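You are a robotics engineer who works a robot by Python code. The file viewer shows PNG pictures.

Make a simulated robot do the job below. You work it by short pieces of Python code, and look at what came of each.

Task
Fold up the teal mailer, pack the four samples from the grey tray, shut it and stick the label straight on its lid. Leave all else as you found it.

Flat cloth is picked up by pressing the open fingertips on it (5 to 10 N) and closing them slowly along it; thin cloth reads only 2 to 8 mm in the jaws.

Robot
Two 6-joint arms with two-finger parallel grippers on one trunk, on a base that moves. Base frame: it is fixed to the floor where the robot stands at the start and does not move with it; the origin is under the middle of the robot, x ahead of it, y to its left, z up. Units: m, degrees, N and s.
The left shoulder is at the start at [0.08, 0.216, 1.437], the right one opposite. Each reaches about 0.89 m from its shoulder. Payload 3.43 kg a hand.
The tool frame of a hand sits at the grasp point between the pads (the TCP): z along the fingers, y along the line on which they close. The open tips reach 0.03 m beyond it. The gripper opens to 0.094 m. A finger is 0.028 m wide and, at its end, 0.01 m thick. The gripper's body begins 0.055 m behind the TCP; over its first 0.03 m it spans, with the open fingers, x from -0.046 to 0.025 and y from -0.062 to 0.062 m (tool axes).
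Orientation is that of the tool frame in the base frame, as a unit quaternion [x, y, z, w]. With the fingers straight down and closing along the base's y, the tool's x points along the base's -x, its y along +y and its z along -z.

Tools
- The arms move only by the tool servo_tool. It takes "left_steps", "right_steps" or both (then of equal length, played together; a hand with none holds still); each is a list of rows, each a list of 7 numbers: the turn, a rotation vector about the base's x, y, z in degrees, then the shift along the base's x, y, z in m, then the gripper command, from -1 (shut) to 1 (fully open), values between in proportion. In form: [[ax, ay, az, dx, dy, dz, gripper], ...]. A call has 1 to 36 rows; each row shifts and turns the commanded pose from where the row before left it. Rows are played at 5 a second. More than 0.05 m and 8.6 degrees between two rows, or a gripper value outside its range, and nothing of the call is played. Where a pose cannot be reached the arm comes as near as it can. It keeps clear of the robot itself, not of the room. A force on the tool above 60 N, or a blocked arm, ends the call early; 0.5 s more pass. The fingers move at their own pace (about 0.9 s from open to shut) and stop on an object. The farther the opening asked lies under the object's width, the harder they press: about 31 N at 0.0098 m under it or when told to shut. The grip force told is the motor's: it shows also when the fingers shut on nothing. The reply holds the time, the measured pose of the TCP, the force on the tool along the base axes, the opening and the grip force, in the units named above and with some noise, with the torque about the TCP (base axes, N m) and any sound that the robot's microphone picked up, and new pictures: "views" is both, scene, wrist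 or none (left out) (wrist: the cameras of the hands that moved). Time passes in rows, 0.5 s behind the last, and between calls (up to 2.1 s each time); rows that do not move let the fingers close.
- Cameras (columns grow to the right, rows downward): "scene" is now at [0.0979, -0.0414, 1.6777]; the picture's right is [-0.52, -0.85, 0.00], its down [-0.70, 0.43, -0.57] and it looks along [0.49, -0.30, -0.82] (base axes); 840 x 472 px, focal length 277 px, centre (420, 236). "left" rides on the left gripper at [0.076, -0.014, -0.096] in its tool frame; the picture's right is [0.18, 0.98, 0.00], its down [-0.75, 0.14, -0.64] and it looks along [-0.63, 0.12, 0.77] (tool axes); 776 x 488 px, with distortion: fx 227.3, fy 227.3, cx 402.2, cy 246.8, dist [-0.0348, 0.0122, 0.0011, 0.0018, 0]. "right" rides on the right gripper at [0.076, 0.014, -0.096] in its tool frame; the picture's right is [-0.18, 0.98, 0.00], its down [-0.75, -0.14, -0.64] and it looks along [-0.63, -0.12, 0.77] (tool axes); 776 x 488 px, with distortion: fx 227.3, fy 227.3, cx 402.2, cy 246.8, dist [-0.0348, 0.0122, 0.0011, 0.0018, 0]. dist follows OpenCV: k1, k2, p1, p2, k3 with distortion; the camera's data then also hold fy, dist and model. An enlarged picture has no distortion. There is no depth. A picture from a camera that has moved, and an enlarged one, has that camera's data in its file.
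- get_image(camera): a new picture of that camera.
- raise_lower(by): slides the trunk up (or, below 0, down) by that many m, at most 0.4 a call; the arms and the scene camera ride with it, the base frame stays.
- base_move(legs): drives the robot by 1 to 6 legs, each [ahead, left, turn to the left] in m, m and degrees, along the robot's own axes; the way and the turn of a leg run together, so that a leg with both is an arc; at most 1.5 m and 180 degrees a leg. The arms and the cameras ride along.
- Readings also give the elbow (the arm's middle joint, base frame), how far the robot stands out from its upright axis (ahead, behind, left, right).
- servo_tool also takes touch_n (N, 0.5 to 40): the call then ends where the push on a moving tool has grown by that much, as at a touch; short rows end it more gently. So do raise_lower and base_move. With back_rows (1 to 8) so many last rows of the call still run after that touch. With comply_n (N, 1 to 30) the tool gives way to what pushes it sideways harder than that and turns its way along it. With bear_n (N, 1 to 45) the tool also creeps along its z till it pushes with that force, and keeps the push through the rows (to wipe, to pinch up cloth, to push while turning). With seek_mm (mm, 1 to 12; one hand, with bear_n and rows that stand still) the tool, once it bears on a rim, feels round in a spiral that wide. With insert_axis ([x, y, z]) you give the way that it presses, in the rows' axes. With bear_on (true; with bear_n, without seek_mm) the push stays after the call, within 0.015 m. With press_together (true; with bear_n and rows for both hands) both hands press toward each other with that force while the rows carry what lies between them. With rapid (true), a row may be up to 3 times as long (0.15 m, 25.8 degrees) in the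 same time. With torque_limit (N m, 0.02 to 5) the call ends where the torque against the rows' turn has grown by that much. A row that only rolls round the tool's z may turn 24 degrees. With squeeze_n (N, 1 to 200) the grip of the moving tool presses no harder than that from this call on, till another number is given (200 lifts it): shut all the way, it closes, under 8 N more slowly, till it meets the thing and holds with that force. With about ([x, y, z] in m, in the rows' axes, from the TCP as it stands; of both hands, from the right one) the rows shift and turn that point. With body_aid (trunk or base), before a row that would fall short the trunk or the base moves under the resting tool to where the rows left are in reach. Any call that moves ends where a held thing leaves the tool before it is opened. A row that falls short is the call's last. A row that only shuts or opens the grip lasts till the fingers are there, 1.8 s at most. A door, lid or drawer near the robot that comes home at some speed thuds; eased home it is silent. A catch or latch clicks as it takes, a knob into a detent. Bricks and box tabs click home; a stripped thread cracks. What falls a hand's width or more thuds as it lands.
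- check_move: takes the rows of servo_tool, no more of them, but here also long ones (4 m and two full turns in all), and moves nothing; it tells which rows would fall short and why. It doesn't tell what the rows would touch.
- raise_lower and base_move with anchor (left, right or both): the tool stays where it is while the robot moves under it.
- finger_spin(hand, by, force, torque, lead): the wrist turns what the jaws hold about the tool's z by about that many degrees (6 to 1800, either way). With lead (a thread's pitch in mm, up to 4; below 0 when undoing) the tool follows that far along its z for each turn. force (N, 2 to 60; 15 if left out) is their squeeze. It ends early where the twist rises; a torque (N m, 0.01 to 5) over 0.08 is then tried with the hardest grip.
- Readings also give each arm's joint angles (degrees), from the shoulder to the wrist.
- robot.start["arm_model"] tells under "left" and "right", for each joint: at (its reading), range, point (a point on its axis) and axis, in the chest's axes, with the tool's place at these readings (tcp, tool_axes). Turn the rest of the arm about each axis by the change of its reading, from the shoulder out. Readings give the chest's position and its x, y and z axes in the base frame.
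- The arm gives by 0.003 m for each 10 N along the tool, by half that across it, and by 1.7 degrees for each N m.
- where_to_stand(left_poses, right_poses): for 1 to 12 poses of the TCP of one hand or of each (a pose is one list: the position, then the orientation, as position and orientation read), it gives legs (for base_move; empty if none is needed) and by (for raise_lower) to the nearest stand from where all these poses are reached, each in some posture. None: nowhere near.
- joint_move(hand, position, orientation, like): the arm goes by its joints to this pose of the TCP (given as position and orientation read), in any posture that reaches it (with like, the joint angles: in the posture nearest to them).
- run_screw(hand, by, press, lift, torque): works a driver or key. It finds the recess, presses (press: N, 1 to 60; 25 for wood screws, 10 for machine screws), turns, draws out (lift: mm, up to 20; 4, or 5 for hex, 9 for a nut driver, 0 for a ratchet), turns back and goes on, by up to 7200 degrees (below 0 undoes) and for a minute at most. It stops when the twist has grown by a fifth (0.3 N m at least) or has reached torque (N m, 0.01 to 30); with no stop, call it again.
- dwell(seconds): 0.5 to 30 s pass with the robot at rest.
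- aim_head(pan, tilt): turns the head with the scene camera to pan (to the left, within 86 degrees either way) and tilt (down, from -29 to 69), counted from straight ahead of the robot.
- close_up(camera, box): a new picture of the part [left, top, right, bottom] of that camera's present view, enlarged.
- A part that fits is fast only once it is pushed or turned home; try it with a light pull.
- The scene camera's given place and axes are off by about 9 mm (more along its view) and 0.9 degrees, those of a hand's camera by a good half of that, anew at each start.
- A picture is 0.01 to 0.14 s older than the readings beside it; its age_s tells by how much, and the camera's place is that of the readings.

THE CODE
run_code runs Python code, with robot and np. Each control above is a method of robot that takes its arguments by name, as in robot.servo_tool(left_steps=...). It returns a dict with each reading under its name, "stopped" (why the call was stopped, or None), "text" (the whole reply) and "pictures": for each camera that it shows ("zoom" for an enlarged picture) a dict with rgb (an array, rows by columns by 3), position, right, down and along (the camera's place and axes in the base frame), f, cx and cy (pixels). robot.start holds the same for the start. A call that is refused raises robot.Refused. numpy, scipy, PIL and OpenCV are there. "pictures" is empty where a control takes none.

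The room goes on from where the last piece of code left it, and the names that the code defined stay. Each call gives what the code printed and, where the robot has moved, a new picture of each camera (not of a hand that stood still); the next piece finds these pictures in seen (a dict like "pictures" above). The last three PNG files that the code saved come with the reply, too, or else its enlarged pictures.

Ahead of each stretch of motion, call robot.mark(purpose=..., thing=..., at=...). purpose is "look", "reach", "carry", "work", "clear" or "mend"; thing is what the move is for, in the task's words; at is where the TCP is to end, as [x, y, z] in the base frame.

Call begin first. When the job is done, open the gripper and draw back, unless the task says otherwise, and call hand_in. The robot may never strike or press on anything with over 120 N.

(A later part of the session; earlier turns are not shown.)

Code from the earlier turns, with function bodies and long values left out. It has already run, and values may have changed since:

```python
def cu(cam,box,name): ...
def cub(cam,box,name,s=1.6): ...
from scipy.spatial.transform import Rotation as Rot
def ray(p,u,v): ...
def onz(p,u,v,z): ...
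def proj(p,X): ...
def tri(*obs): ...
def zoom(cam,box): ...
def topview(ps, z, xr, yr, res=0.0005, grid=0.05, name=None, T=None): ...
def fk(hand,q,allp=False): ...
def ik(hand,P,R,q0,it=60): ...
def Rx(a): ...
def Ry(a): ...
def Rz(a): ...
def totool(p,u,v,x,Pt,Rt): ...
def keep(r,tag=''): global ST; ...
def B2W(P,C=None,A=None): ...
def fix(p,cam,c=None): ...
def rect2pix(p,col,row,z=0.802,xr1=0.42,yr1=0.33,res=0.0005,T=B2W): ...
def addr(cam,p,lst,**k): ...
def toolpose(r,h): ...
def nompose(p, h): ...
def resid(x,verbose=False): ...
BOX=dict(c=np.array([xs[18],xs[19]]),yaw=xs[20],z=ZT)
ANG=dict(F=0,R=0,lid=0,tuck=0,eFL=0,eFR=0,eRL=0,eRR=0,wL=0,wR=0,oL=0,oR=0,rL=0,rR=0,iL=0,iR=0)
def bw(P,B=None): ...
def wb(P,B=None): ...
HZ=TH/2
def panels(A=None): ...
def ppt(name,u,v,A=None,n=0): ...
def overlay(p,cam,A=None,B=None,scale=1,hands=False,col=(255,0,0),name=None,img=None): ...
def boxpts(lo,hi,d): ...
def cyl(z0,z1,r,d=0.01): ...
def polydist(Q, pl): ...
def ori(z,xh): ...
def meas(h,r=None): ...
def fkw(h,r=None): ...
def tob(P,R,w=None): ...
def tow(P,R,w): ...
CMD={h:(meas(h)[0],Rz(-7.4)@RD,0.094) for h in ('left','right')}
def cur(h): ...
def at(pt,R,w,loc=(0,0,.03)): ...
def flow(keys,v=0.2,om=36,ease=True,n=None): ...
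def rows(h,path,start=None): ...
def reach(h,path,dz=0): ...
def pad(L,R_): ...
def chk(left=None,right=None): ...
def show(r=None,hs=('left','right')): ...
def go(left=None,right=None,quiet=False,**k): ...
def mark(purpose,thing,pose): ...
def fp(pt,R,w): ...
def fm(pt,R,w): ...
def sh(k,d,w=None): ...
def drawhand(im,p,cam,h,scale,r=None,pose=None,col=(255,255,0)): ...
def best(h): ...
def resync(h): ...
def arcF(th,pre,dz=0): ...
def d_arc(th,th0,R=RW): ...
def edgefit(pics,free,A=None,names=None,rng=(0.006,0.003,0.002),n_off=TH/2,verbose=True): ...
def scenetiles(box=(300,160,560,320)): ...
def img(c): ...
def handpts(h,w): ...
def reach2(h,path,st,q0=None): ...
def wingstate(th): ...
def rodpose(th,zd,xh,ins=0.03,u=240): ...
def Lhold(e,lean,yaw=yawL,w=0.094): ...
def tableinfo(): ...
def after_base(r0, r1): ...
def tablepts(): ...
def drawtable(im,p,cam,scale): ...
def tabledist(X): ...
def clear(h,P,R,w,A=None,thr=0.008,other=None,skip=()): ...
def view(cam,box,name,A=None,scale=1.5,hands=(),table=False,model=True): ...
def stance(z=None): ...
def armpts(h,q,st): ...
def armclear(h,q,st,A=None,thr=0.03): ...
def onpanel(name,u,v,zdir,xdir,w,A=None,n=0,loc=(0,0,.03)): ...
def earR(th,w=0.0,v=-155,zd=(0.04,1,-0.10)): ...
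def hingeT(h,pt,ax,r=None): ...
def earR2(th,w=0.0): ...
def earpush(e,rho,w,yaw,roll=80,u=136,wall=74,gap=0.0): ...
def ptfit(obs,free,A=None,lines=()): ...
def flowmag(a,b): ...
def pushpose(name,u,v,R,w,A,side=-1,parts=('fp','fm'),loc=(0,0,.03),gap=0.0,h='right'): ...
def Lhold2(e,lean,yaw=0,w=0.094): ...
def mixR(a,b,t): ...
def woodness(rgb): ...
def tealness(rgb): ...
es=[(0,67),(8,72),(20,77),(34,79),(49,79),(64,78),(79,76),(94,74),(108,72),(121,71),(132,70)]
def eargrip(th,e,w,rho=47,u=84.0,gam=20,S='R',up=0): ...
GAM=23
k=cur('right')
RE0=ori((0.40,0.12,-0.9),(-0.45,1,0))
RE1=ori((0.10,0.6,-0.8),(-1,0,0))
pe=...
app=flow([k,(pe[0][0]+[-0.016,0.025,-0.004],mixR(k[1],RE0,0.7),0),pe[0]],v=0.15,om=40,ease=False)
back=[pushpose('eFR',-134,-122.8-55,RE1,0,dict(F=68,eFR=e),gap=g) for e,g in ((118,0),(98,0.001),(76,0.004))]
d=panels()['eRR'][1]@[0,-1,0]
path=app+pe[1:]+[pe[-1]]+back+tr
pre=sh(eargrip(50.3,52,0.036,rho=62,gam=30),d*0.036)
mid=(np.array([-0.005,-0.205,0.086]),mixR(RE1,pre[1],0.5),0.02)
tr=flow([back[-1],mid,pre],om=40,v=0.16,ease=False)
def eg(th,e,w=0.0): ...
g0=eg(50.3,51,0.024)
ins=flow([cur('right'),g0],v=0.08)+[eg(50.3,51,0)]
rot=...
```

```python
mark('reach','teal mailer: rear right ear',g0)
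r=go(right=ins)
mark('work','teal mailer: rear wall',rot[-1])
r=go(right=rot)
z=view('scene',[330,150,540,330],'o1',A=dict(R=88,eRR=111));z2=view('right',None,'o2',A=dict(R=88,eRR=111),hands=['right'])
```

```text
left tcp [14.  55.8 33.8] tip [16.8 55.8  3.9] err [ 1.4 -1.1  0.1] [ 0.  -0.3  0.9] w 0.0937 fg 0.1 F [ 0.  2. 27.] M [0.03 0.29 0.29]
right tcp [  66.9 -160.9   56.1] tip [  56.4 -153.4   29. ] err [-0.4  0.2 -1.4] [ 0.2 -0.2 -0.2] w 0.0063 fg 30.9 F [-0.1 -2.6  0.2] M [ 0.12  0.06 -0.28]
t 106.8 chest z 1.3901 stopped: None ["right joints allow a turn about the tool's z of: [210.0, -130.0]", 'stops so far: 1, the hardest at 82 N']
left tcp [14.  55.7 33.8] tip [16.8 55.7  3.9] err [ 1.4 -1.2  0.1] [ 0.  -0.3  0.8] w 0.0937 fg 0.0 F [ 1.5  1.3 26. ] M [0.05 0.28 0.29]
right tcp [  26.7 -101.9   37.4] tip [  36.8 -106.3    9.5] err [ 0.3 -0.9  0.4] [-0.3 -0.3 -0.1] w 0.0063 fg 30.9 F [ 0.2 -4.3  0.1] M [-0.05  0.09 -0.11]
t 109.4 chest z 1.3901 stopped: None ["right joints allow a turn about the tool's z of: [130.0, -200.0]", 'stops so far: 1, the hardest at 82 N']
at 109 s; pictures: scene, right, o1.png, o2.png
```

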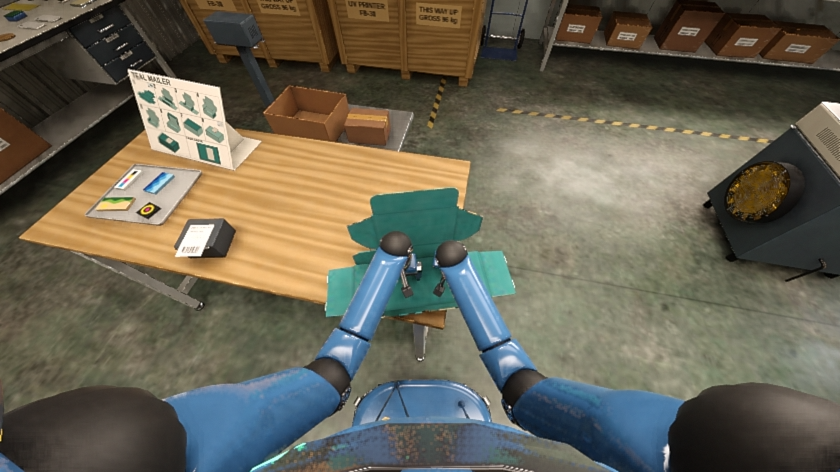

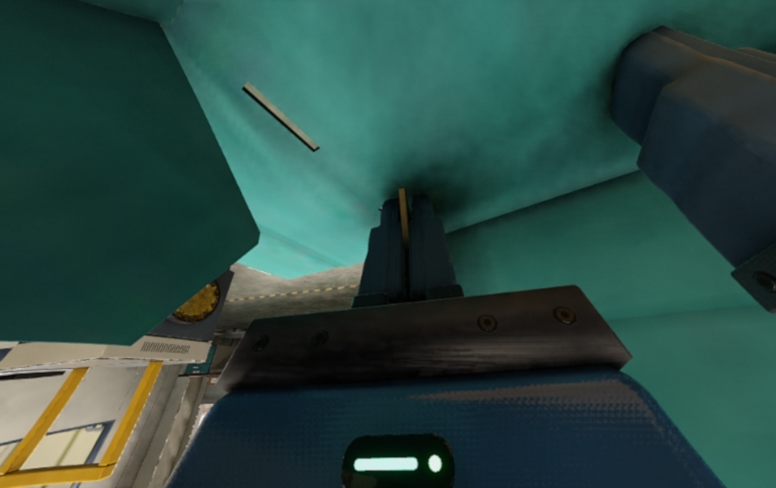

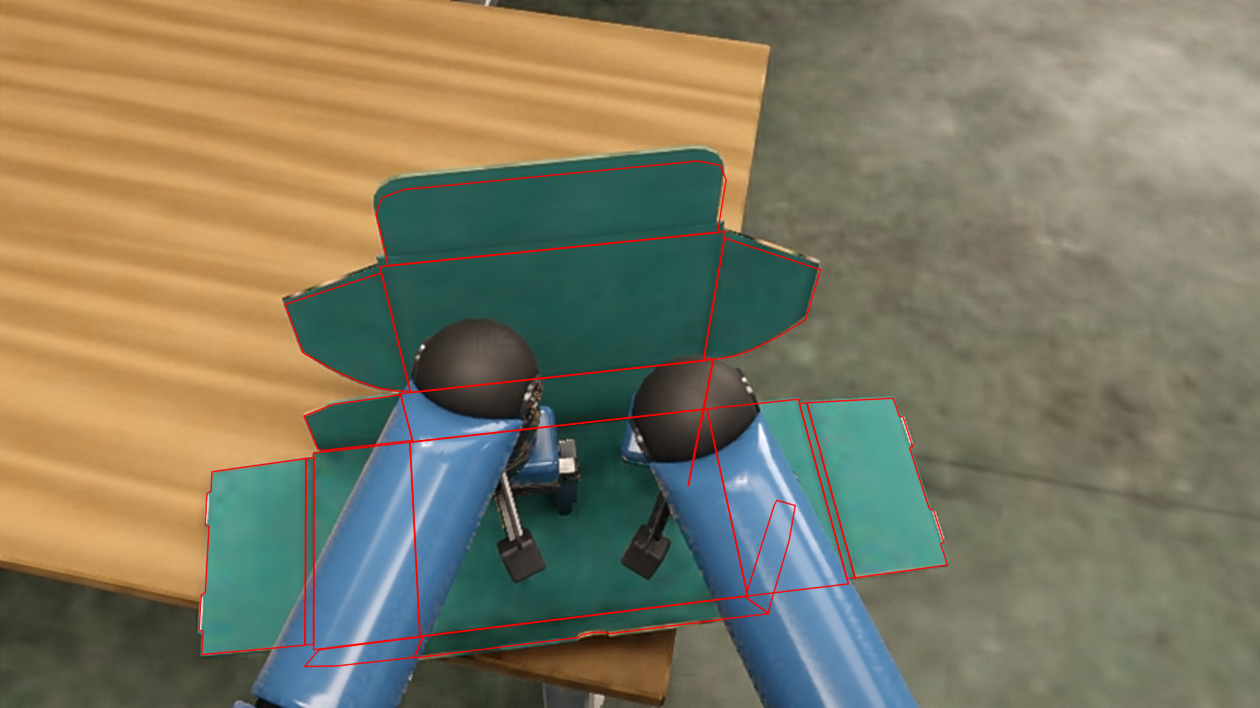

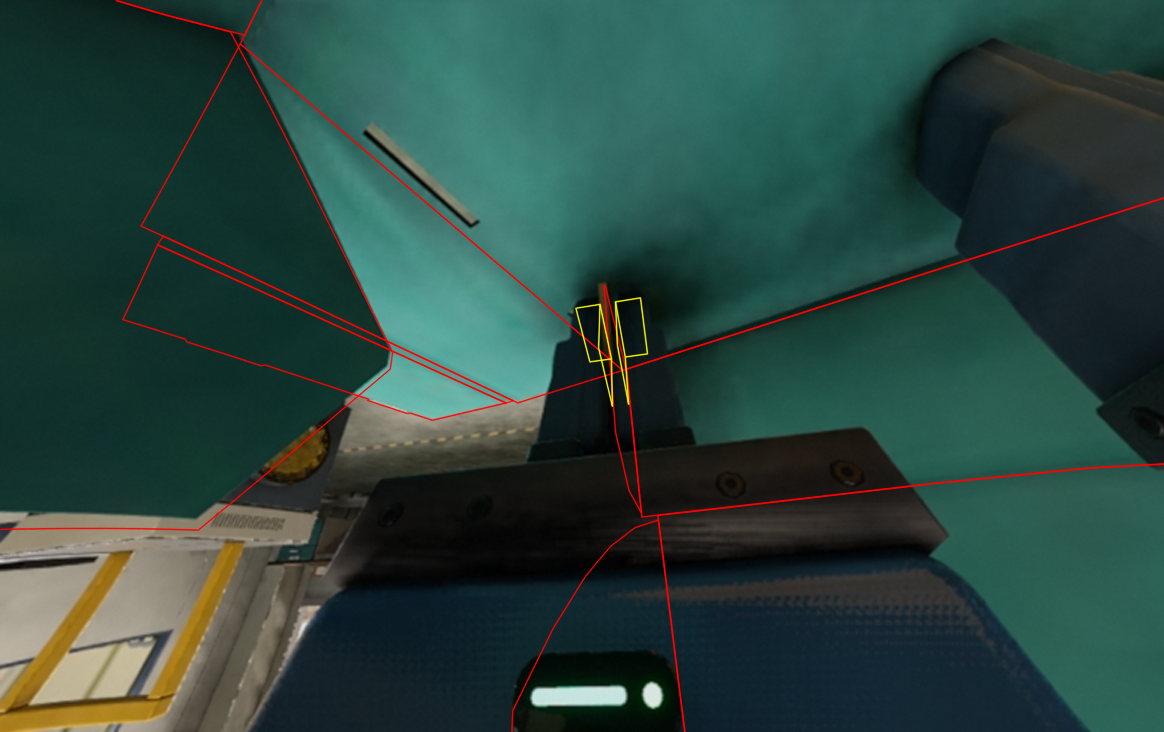

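```python
kR=sh(eg(90,111),[0,0,-0.0035])
mark('work','teal mailer: floor panel',kR)
r=go(right=[eg(89,111),sh(eg(90,111),[0,0,-0.0015]),kR])
ANG.update(R=89,eRR=111)
P=best('left');CMD['left']=(P+[0,0,-0.009],CMD['left'][1],0.094)
k=cur('left')
RL0=ori((0.05,-0.8,-0.6),(-1,0,0));RL1=ori((0.28,-0.70,-0.66),(-1,0,0))
ee=[0,10,23,37,52,67,82,97,111,123,132]
pr=[pushpose('eRL',126,122.8+(58 if i else 60),mixR(RL0,RL1,i/10),0,dict(eRL=e),gap=0.002 if i==0 else 0,h='left') for i,e in enumerate(ee)]
out=flow([k,(k[0]+[-0.003,0.003,0.05],mixR(k[1],RL0,0.12),0.06),(np.array([0.02,0.14,0.125]),mixR(k[1],RL0,0.6),0.0),(pr[0][0]+[-0.02,0.05,0.02],RL0,0),(pr[0][0]+[0.004,0.03,0.003],RL0,0),pr[0]],v=0.2,om=40)
for p_ in out: print((p_[0]*1e3).round(),clear('left',*p_,other=cur('right'),thr=0.007))
for e,p_ in zip(ee,pr): print(e,(p_[0]*1e3).round(),clear('left',*p_,A=dict(eRL=e),other=cur('right')))
LF0=ori((0.30,-0.15,-0.94),(-1,0,0));LF1=ori((0.10,-0.6,-0.8),(-1,0,0))
es=[(0,63),(8,68),(20,74),(34,77),(49,78),(64,77),(79,75),(94,73),(108,72),(121,71),(132,70)]
pf=[pushpose('eFL',-134,122.8+55,mixR(LF0,LF1,i/10),0,dict(F=f,eFL=e),gap=0.002 if i==0 else 0,h='left') for i,(e,f) in enumerate(es)]
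bk=[pushpose('eRL',128,122.8+58,RL1,0,dict(eRL=e),gap=g,h='left') for e,g in ((118,0),(97,0.001),(74,0.003))]
tr=flow([bk[-1],(np.array([-0.03,0.205,0.10]),mixR(RL1,LF0,0.45),0),(np.array([-0.115,0.20,0.115]),mixR(RL1,LF0,0.9),0),sh(pf[0],[-0.012,0.003,0.012]),pf[0]],v=0.2,om=40,ease=False)
for p_ in tr: print((p_[0]*1e3).round(),clear('left',*p_,A=dict(eRL=66),thr=0.007))
for (e,f),p_ in zip(es,pf): print(e,(p_[0]*1e3).round(),clear('left',*p_,A=dict(F=f,eFL=e,eRL=66),other=cur('right')))
P1=out+pr[1:]+[pr[-1]]+bk;P2=tr+pf[1:]+[pf[-1]]
print(len(P1),len(P2),reach('left',P1+P2))
print(robot.check_move(left_steps=rows('left',(P1+P2)[1::2]))['text'])
```

```text
left tcp [13.9 55.7 33.8] tip [16.7 55.7  3.9] err [ 1.3 -1.3  0.1] [ 0.  -0.4  0.8] w 0.0937 fg 0.0 F [ 1.8  0.9 26.1] M [0.03 0.22 0.25]
right tcp [  26.3 -101.8   35.3] tip [  37.2 -106.2    7.7] err [ 1.1 -0.8  3.7] [-0.3  0.2 -0.4] w 0.0063 fg 31.1 F [ 1.2 -3.7  8.5] M [ 0.09  0.5  -0.17]
t 110.2 chest z 1.3911 stopped: None ["right joints allow a turn about the tool's z of: [130.0, -210.0]", 'stops so far: 1, the hardest at 82 N']
[13. 56. 38.] {'fp-table': 5.9, 'fp-base': 3.5, 'fm-base': 6.1, 'hands': 19}
[11. 58. 66.] {}
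[11. 64. 86.] {}
[ 13.  85. 106.] {}
[ 16. 114. 120.] {}
[ 21. 143. 125.] {}
[ 30. 179. 119.] {}
[ 47. 220. 107.] {}
[ 67. 250.  92.] {}
[ 90. 253.  76.] {}
[103. 225.  64.] {'fm-eRL': 6.4}
[100. 207.  63.] {'fp-eRL': 2.1, 'fm-eRL': 2.0}
0 [100. 207.  63.] {'fp-eRL': 2.1, 'fm-eRL': 2.0}
10 [ 87. 206.  63.] {'fp-eRL': 1.2, 'fm-eRL': 0.0}
23 [ 73. 206.  64.] {'fp-eRL': 2.6, 'fm-eRL': -0.0}
37 [ 58. 203.  64.] {'fp-eRL': 3.9, 'fm-eRL': 0.0}
52 [ 43. 194.  65.] {'fp-eRL': 5.1, 'fm-eRL': 0.0}
67 [ 30. 181.  65.] {'fp-eRL': 6.0, 'fm-eRL': -0.0}
82 [ 21. 165.  65.] {'fp-eRL': 6.5, 'fm-eRL': -0.0}
97 [ 18. 146.  66.] {'fp-eRL': 6.5, 'fm-eRL': -0.0}
111 [ 18. 133.  66.] {'fp-eRL': 6.2, 'fm-eRL': 0.0}
123 [ 20. 123.  66.] {'fp-eRL': 5.6, 'fm-eRL': -0.0}
132 [ 23. 115.  66.] {'fp-eRL': 5.0, 'fm-eRL': -0.0}
[  2. 195.  85.] {}
[-26. 205.  99.] {}
[-63. 204. 108.] {}
[-105.  201.  115.] {}
[-137.  192.   99.] {}
[-133.  182.   66.] {'fp-eFL': 1.6, 'fm-eFL': 0.8}
0 [-133.  182.   66.] {'fp-eFL': 2.8, 'fm-eFL': 1.9}
8 [-120.  186.   74.] {'fp-eFL': 2.3, 'fm-eFL': 0.2}
20 [-102.  188.   80.] {'fp-eFL': 3.9, 'fm-eFL': 0.0}
34 [-86. 187.  83.] {'fp-eFL': 5.8, 'fm-eFL': -0.0}
49 [-70. 182.  86.] {'fp-eFL': 7.5, 'fm-eFL': -0.0}
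64 [-58. 172.  89.] {'fm-eFL': 0.0}
79 [-51. 158.  91.] {'fm-eFL': 0.0}
94 [-49. 145.  93.] {'fm-eFL': -0.0}
108 [-48. 135.  94.] {'fp-eFL': 7.7, 'fm-eFL': 0.0}
121 [-51. 124.  93.] {'fp-eFL': 6.2, 'fm-eFL': -0.0}
132 [-55. 115.  91.] {'fp-eFL': 4.6, 'fm-eFL': 0.0}
26 17 {'bad': [], 'lo': array([ -21.,  -31.,   61.,   -1., -104.,  -16.]), 'hi': array([ 27.,  21., 133.,  52., -76.,  27.]), 'step': np.float64(13.0)}
every row is in reach
at 110 s; pictures: scene
```

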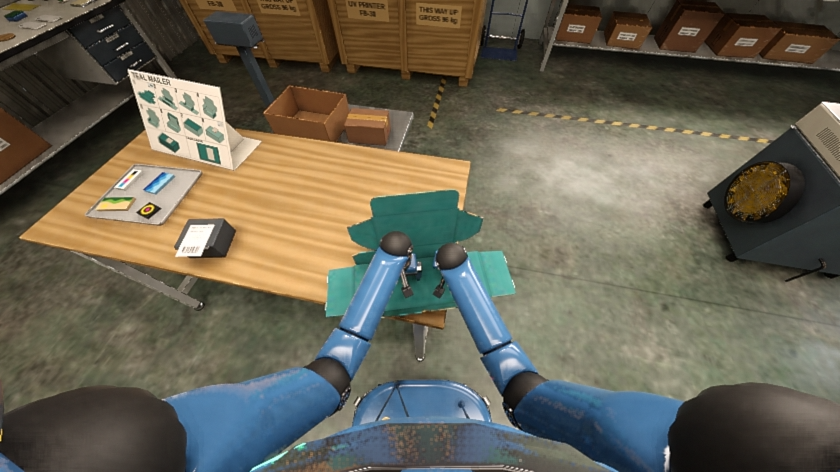

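```python
mark('reach','teal mailer: rear left ear',pr[0])
r=go(left=out)
z2=view('left',None,'o2',hands=['left'])
```

```text
left tcp [ 96.  208.8  62. ] tip [ 97.6 184.8  44.1] err [-3.9  2.  -0.8] [-0.1  0.2  0.4] w 0.0 fg 23.7 F [ 0.3  0.4 -0.4] M [ 0.04  0.01 -0.01]
right tcp [  25.9 -100.5   34.7] tip [  36.6 -105.     7. ] err [0.7 0.5 3.1] [-0.4  0.4 -0.3] w 0.0063 fg 31.1 F [-2.3 -1.7 10.1] M [ 0.03  0.42 -0.06]
t 113.8 chest z 1.3899 stopped: None ["left joints allow a turn about the tool's z of: [150.0, -180.0]", 'stops so far: 1, the hardest at 82 N']
at 114 s; pictures: scene, left, o2.png
```

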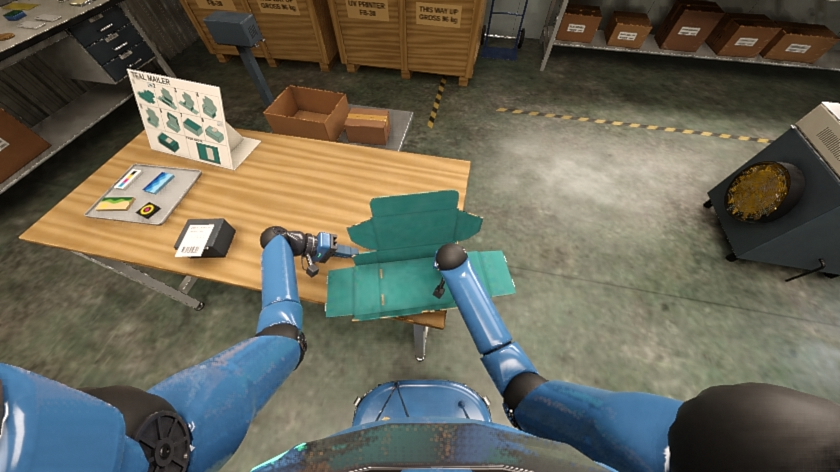

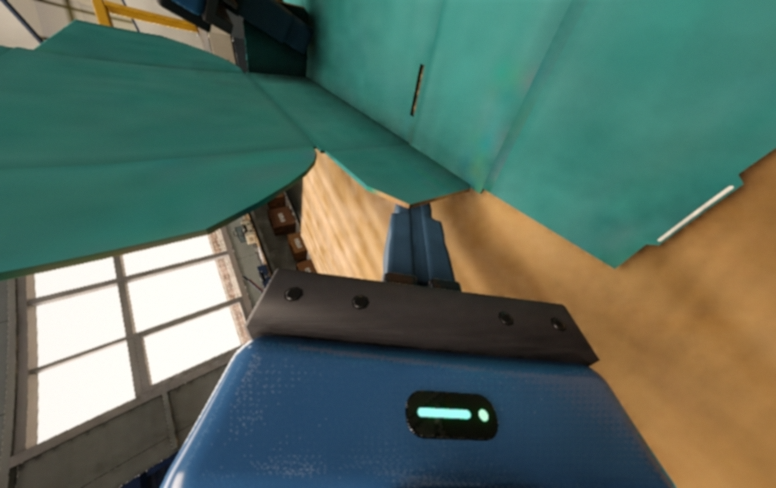

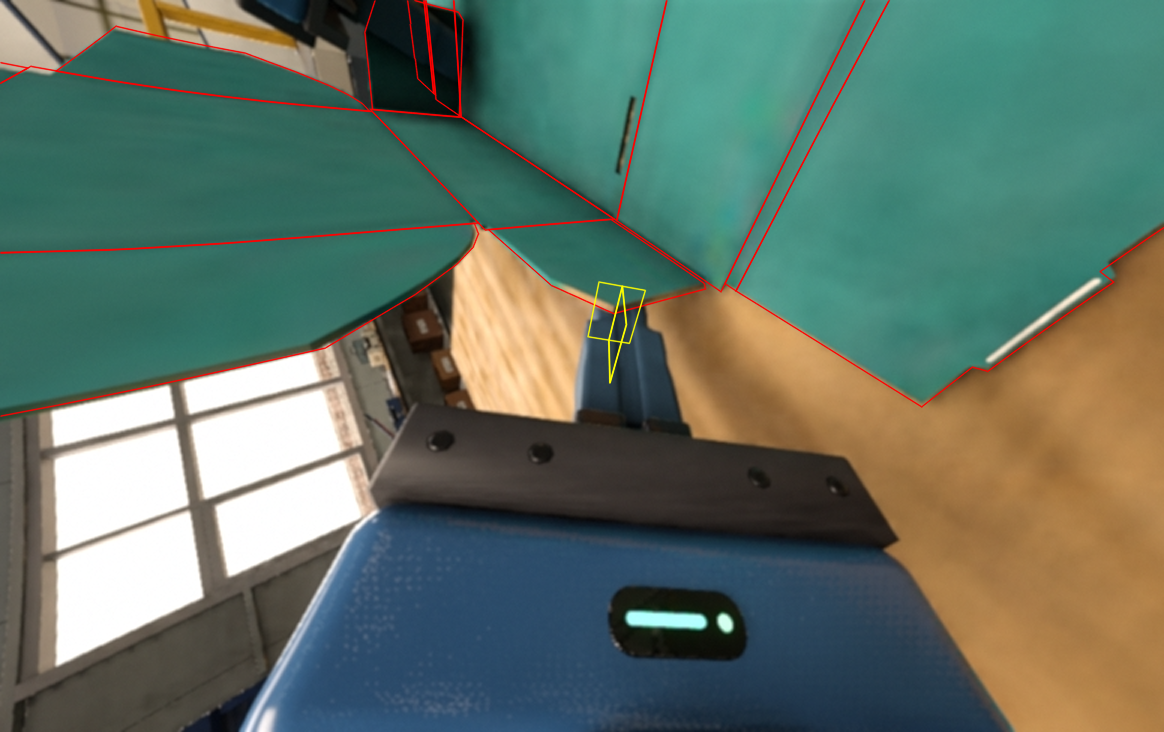

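```python
P=best('left');CMD['left']=(P*0.7+CMD['left'][0]*0.3,)+CMD['left'][1:]
def sideR(lam,s=1,fw=0.10): return ori((fw,-s*np.sin(np.radians(lam)),-np.cos(np.radians(lam))),(-1,0,0))
def sidepush(o,r_,i,X,rho,lam,w,s=1,gap=0.0,A=None,fw=0.10):
    S='L' if s>0 else 'R';A={**(A or {}),'o'+S:o,'r'+S:r_,'i'+S:i};fi='fm' if s>0 else 'fp'
    return pushpose('i'+S,X,s*(210.7+rho),sideR(lam,s,fw),w,A,parts=(fi,),loc=(0,-s*(w/2+0.005),.03),gap=gap,h='left' if s>0 else 'right'),A
s0,A=sidepush(0,0,0,-63,58,55,0.0,gap=0.004)
print((s0[0]*1e3).round(),clear('left',*s0,A=dict(eRL=66,eFL=66),thr=0.012))
bf=[pushpose('eFL',-134,122.8+55,LF1,0,dict(F=f,eFL=e),gap=g,h='left') for e,f,g in ((118,69,0),(97,67,0.001),(74,66,0.003))]
t2=flow([bf[-1],(np.array([-0.055,0.26,0.075]),mixR(LF1,s0[1],0.6),0),sh(s0,[-0.004,0.034,0.022]),sh(s0,[-0.003,0.024,0.001])],v=0.16,om=40)
for p_ in t2: print((p_[0]*1e3).round(),clear('left',*p_,A=dict(eRL=66,eFL=66),thr=0.01))
Pa=pr[1:]+[pr[-1]]+bk;Pb=tr+pf[1:]+[pf[-1]]+bf[:1];Pc=bf[1:]+t2
print(reach('left',Pa+Pb+Pc));print(robot.check_move(left_steps=rows('left',(Pa+Pb+Pc)[1::2]))['text'])
```

```text
[-66. 296. -18.] {'fp-table': 8.6, 'fm-table': 6.7, 'fm-iL': 3.4}
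[-59. 186.  92.] {'fm-eFL': 5.3}
[-56. 218.  87.] {}
[-55. 248.  79.] {}
[-56. 274.  68.] {}
[-62. 303.  48.] {}
[-68. 325.  22.] {}
[-70. 328.  -4.] {}
[-69. 320. -17.] {}
{'bad': [], 'lo': array([  -7.,  -31.,   68.,    4., -111.,  -39.]), 'hi': array([ 49.,  16., 133.,  52., -76.,  15.]), 'step': np.float64(10.0)}
every row is in reach
at 114 s; pictures: scene
```

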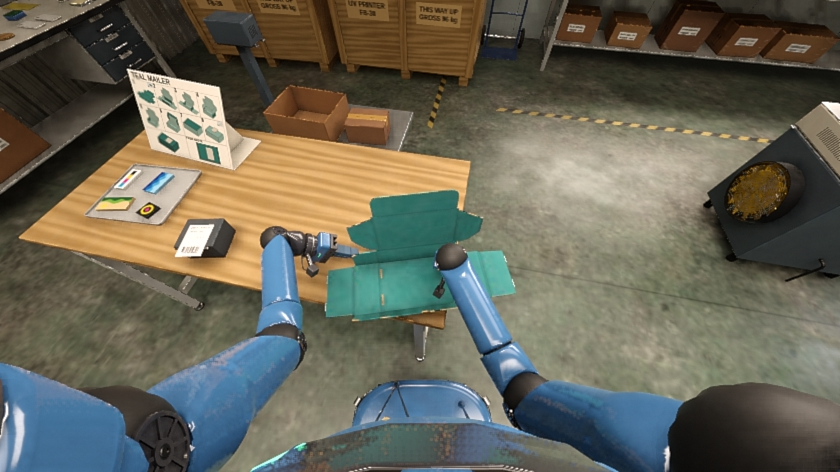

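```python
mark('work','teal mailer: rear left ear',pr[-1])
r=go(left=Pa)
mark('work','teal mailer: front left ear',pf[-1])
r=go(left=Pb)
mark('reach','teal mailer: left side wall',t2[-1])
r=go(left=Pc)
ANG.update(eRL=66,eFL=66)
z=view('scene',[300,190,480,340],'o1');z2=view('left',None,'o2',hands=['left'],table=True)
```

```text
left tcp [ 21.5 177.   68.3] tip [ 30.  156.   48.6] err [-1.9  0.7  0.5] [-0.2  0.   0.2] w 0.0 fg 24.2 F [-0.6  0.5 -0.1] M [-0.    0.01  0.02]
right tcp [ 26.9 -99.6  35.6] tip [  37.7 -104.     8. ] err [1.7 1.4 4. ] [-0.5  0.3  0.1] w 0.0063 fg 31.1 F [ 0.1 -0.2  8. ] M [0.05 0.37 0.11]
t 117.5 chest z 1.3899 stopped: None ["left joints allow a turn about the tool's z of: [160.0, -170.0]", 'stops so far: 1, the hardest at 82 N']
left tcp [-51.8 128.4  93.5] tip [-48.8 110.7  69.5] err [0.2 0.9 0.1] [0.3 0.2 0.4] w 0.0 fg 24.2 F [ 0.2 -0.4 -1.1] M [ 0.02 -0.02 -0.03]
right tcp [  27.9 -100.6   35.1] tip [  38.8 -105.     7.5] err [2.7 0.4 3.5] [-0.5  0.   0.1] w 0.0063 fg 30.8 F [ 1.4 -4.2  9.8] M [-0.04  0.36  0.14]
t 121.6 chest z 1.3914 stopped: None ["left joints allow a turn about the tool's z of: [180.0, -160.0]", 'stops so far: 1, the hardest at 82 N']
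left tcp [-70.6 319.6 -17.9] tip [-67.5 295.2 -35. ] err [-1.7 -0.4 -0.9] [-0.   0.   0.3] w 0.0 fg 23.7 F [-0.6 -0.1 -0.3] M [-0.    0.01  0.01]
right tcp [  27.8 -100.3   35.1] tip [  38.7 -104.6    7.5] err [2.6 0.7 3.5] [-0.4 -0.   0.1] w 0.0063 fg 30.9 F [ 0.9 -2.3  9.3] M [-0.04  0.38  0.13]
t 124.1 chest z 1.3914 stopped: None ["left joints allow a turn about the tool's z of: [130.0, -210.0]", 'stops so far: 1, the hardest at 82 N']
at 124 s; pictures: scene, left, o1.png, o2.png
```

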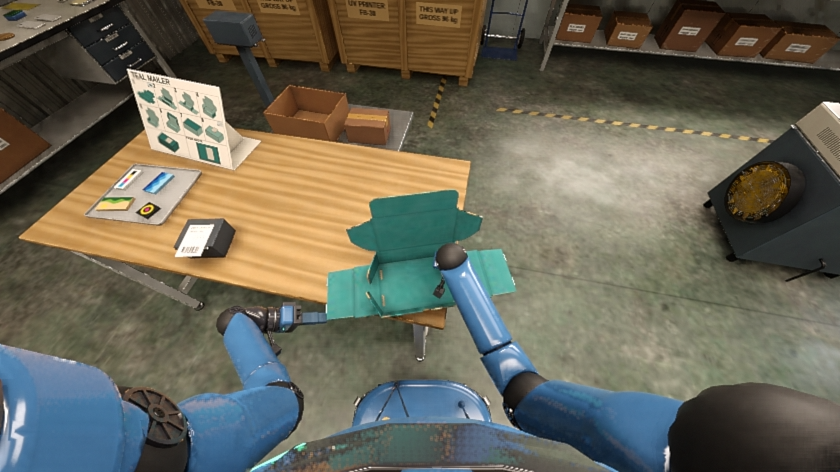

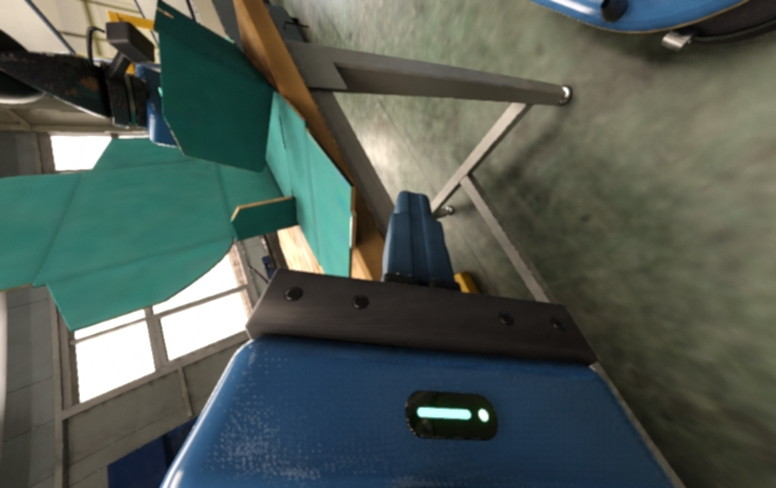

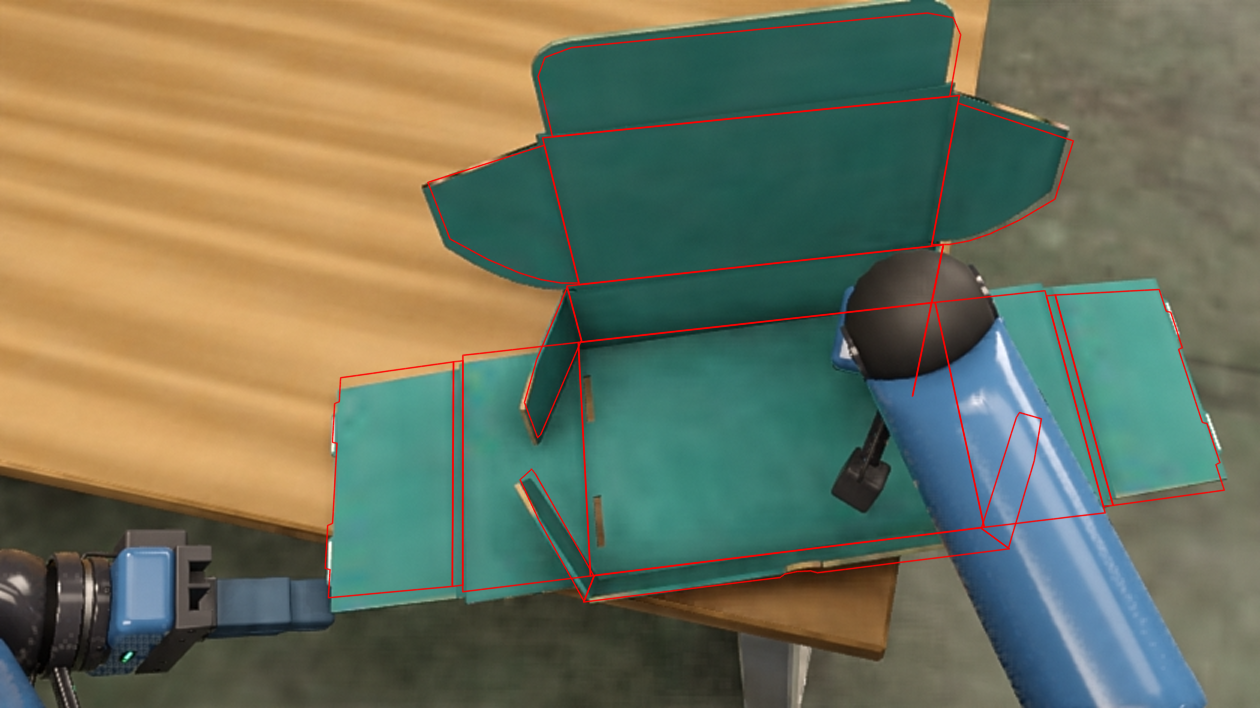

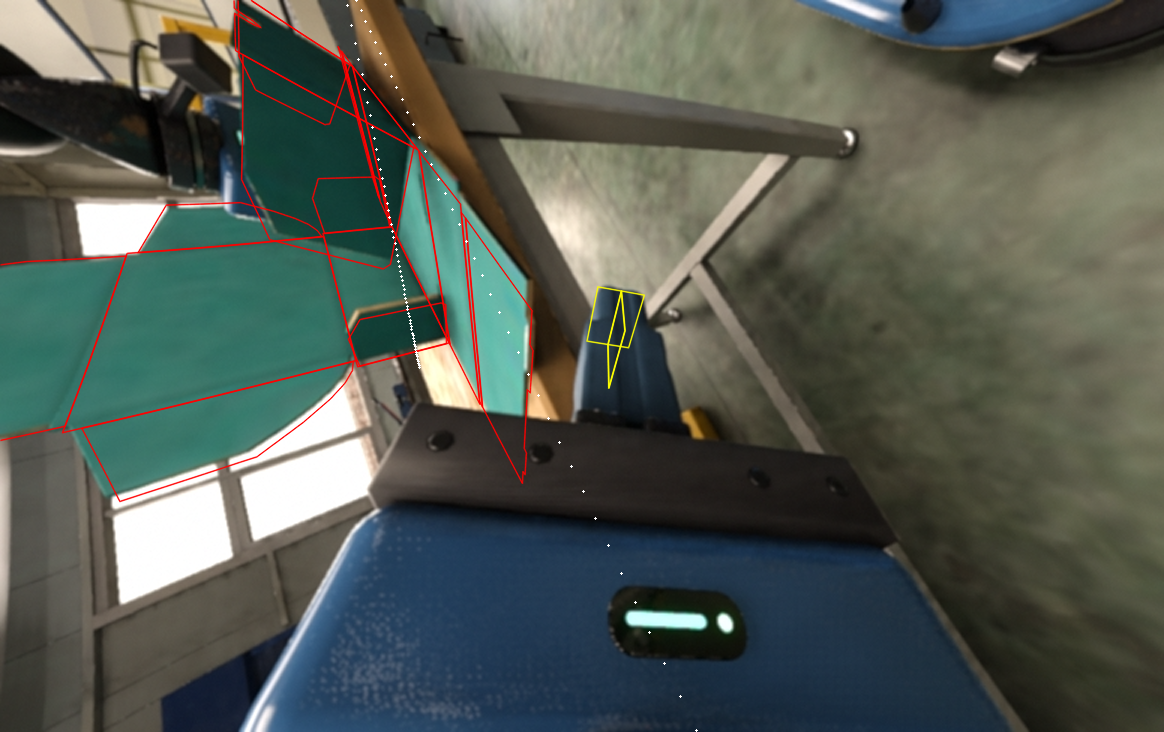

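```python
A2,B2=ptfit([(z,331,612,'iL',-75.3,286.8),(z,338,390,'iL',75.3,286.8),(z,467,603,'oL',-82,204.3),(z,590,398,'base',43,119.5),(z,600,521,'base',-43,119.5),(z,1157,279,'iR',75.3,-286.8),(z,1222,477,'iR',-75.3,-286.8),(z2,529,281,'iL',-75.3,286.8),(z,590,600,'F',-159.1,122.8),(z,518,486,'eFL',-141.5,199.9),(z,523,410,'eRL',141.5,199.9),(z,537,443,'eRL',88,199.9),(z2,356,312,'eRL',141.5,199.9),(z2,441,297,'eRL',88,199.9),(z,423,186,'wL',286,183),(z,1069,128,'wR',286,-183)],['x','y','yaw','F','R','lid','eFL','eRL','oR'])
BOX.update(B2);ANG.update(A2);tableinfo();show()
# side wall sequence: o,r,i,X,rho,lean,w
SA=[(0,0,0,-63,58,55,0),(4,3,3,-63,58,55,0),(11,5,5,-61,57,55,0),(20,6,6,-53,56,55,0),(30,6,6,-40,55,54,0),(41,6,6,-24,55,52,0.005),(52,7,7,-10,55,50,0.015),(63,7,7,0,55,47,0.03),(73,7,7,4,55,44,0.045),(82,8,8,4,55,41,0.06),(89,9,9,4,55,38,0.066)]
SB=[(90,17,15,4,55,34,0.068),(90,28,20,4,55,30,0.068),(90,39,25,4,55,26,0.068),(90,50,28,4,55,22,0.068),(90,60,30,4,55,18,0.068),(90,68,32,4,55,15,0.068)]
for s in SA+SB:
    p_,A=sidepush(*s);A['R']=88 if s[0]>70 else 70;A['eRL']=A['eFL']=90 if s[0]>70 else 66
    print(s,(p_[0]*1e3).round(),clear('left',*p_,A=A,thr=0.012,other=cur('right')))
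chk(left=[sidepush(*s)[0] for s in SA+SB])
```

```text
{'x': -1.1, 'y': -0.9, 'yaw': 1.7, 'F': 65.5, 'R': 89.2, 'lid': -2.1, 'eFL': 62.6, 'eRL': 65.1, 'oR': -0.2} res [0.9 0.3 0.8 0.8 0.1 1.7 2.2 1.3 0.4 0.4 0.4 1.2 1.1 0.7 0.8 1. ]
corner [-0.152 -0.047] X0 -0.134 Y0 -0.104 slope 0.376
robot [-0.462  0.066] -8.9
left tcp [-60.  322.5 -17.9] tip [-57.6 297.9 -35. ] err [-1.7 -0.4 -0.9] [-0.   0.   0.3] w 0.0 fg 23.7 F [-0.6 -0.1 -0.3] M [-0.    0.01  0.01]
right tcp [  25.9 -100.1   35.1] tip [  36.7 -104.8    7.5] err [2.6 0.7 3.5] [-0.4  0.   0.1] w 0.0063 fg 30.9 F [ 0.8 -2.3  9.3] M [-0.03  0.38  0.13]
t 124.1 chest z 1.3914 stopped: None ["left joints allow a turn about the tool's z of: [130.0, -210.0]", 'stops so far: 1, the hardest at 82 N']
(0, 0, 0, -63, 58, 55, 0) [-66. 296. -14.] {'fm-iL': 0.1}
(4, 3, 3, -63, 58, 55, 0) [-66. 299.  10.] {'fm-iL': 0.0}
(11, 5, 5, -61, 57, 55, 0) [-64. 296.  35.] {'fm-iL': 0.3}
(20, 6, 6, -53, 56, 55, 0) [-56. 284.  67.] {'fp-iL': 10.0, 'fm-iL': 0.0}
(30, 6, 6, -40, 55, 54, 0) [-43. 273.  88.] {'fm-iL': 0.3}
(41, 6, 6, -24, 55, 52, 0.005) [-27. 256. 110.] {'fm-iL': 0.0}
(52, 7, 7, -10, 55, 50, 0.015) [-13. 236. 126.] {'fm-iL': -0.0}
(63, 7, 7, 0, 55, 47, 0.03) [ -3. 217. 136.] {'fm-iL': -0.0}
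(73, 7, 7, 4, 55, 44, 0.045) [  1. 199. 140.] {'fm-iL': 0.0}
(82, 8, 8, 4, 55, 41, 0.06) [  1. 180. 141.] {'fm-iL': 0.0}
(89, 9, 9, 4, 55, 38, 0.066) [  1. 163. 141.] {'fm-iL': -0.0}
(90, 17, 15, 4, 55, 34, 0.068) [  1. 147. 138.] {'fm-iL': -0.0}
(90, 28, 20, 4, 55, 30, 0.068) [  1. 132. 132.] {'fm-iL': -0.0}
(90, 39, 25, 4, 55, 26, 0.068) [  1. 121. 121.] {'fp-oL': 11.5, 'fm-iL': -0.0}
(90, 50, 28, 4, 55, 22, 0.068) [  1. 115. 112.] {'fp-oL': 8.0, 'fp-rL': 11.8, 'fm-iL': 0.0}
(90, 60, 30, 4, 55, 18, 0.068) [  1. 111. 104.] {'fp-eRL': 10.3, 'fp-oL': 7.3, 'fm-iL': -0.0}
(90, 68, 32, 4, 55, 15, 0.068) [  1. 110.  96.] {'fp-eRL': 10.9, 'fp-oL': 8.1, 'fm-iL': -0.0}
L 17 {'bad': [], 'lo': array([  -9.,   -4.,   74.,   13., -111.,  -35.]), 'hi': array([ 46.,  -0., 114.,  53., -98.,  21.]), 'step': np.float64(7.0)}
every row is in reach
at 124 s; pictures: scene
```

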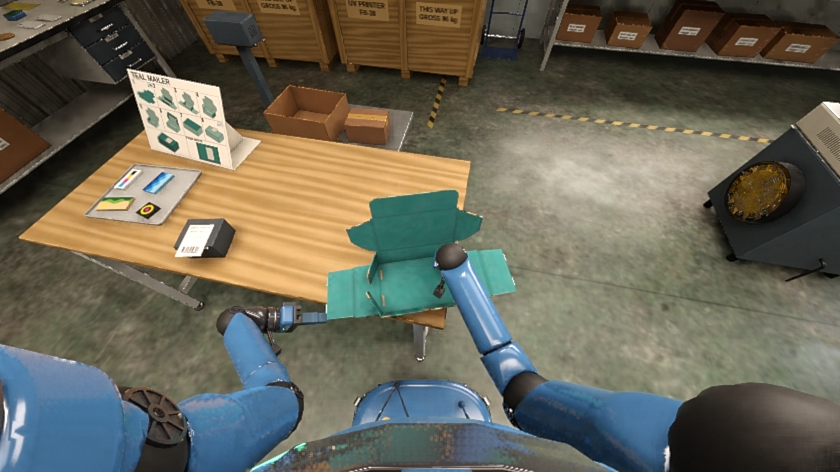

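```python
def rotabout(k,pt,ax,deg):
    Q=Rot.from_rotvec(np.array(ax,float)*np.radians(deg)).as_matrix();pt=np.array(pt,float);return (pt+Q@(k[0]-pt),Q@k[1],k[2])
resync('left')
kRc=cur('right');kRm=(wb(best('right')),kRc[1],0.0)
def Rlean(d): return rotabout(kRm,[.082,0,HZ],[0,1,0],d)
XS=-52
SA=[(0,0,0,XS,58,55,0),(4,3,3,XS,58,55,0),(10,5,5,XS,57,55,0),(18,6,6,XS,56,55,0),(28,6,6,XS,55,54,0),(39,6,6,XS,55,52,0.005),(50,7,7,XS,55,50,0.015),(61,7,7,XS,55,47,0.03),(71,7,7,XS,55,44,0.045),(80,7,7,XS,55,41,0.06),(86,7,7,XS,55,39,0.066),(89,8,8,XS,55,38,0.066)]
s0,_=sidepush(*SA[0],gap=0.003)
Lp=flow([cur('left'),sh(s0,[0,0.012,-0.001]),s0],n=4)+[sidepush(*s)[0] for s in SA[1:]]
Lp+=[Lp[-1]]*2
Rp=[Rlean(d) for d in (2,7,13,17)]+[Rlean(17)]*8+[Rlean(13),Rlean(7),Rlean(2),sh(Rlean(0),[0,0,-0.0025]),sh(kRm,[0,0,-0.0045])]
print(len(Lp),len(Rp),[clear('left',*p_,thr=0.006) for p_ in Lp[:4]],clear('right',*Rlean(17)[:2],0.007,A=dict(R=72,eRR=109),thr=0.006))
chk(Lp,Rp)
```

```text
17 17 [{}, {}, {'fm-table': 5.6, 'fm-iL': 5.4}, {'fm-table': 4.1, 'fm-iL': 2.5}] {'fp-eRR': 4.6, 'fm-eRR': -1.2}
L 17 {'bad': [], 'lo': array([  13.,  -11.,   68.,   39., -112.,  -38.]), 'hi': array([  47.,    4.,  121.,   52., -102.,    9.]), 'step': np.float64(7.0)}
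R 17 {'bad': [], 'lo': array([-22.,   4.,  82., -14., -94.,  32.]), 'hi': array([-20.,  15.,  91.,  -9., -76.,  38.]), 'step': np.float64(6.0)}
every row is in reach
at 124 s; pictures: scene
```

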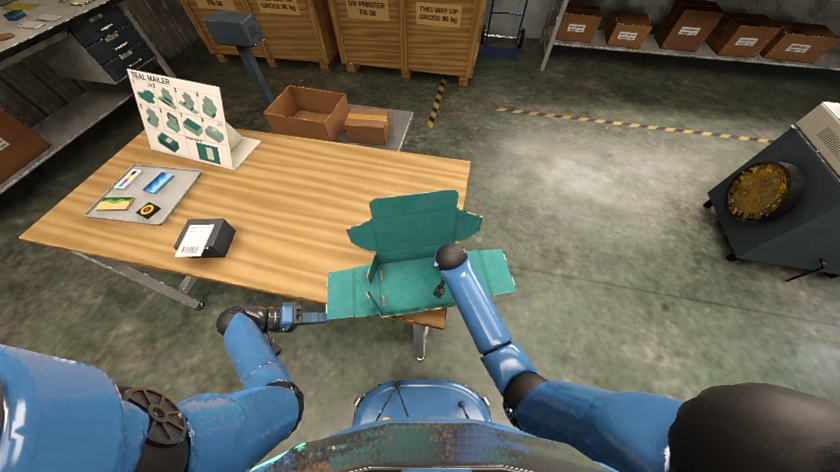

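```python
mark('work','teal mailer: left side wall',Lp[-1])
r=go(Lp[:9],Rp[:9])
A=dict(oL=39,rL=6,iL=6,R=72,eRR=109)
z=view('scene',[300,170,520,340],'o1',A=A);z2=view('left',None,'o2',A=A,hands=['left'])
```

```text
left tcp [-56.4 260.4 105.1] tip [-53.2 237.   86.6] err [-1.4  1.5 -1.6] [0.3 0.2 0.5] w 0.0036 fg 0.1 F [-0.8  0.6 -0.5] M [-0.    0.02 -0.05]
right tcp [ 40.1 -99.3  51.3] tip [  42.5 -104.    21.8] err [1.1 0.2 1. ] [-0.3 -0.3 -0.1] w 0.0063 fg 30.9 F [ 0.5 -0.9  2.6] M [ 0.03 -0.09 -0.05]
t 126.4 chest z 1.3906 stopped: None ["left joints allow a turn about the tool's z of: [160.0, -180.0]", "right joints allow a turn about the tool's z of: [140.0, -200.0]", 'stops so far: 1, the hardest at 82 N']
at 126 s; pictures: scene, right, left, o1.png, o2.png
```

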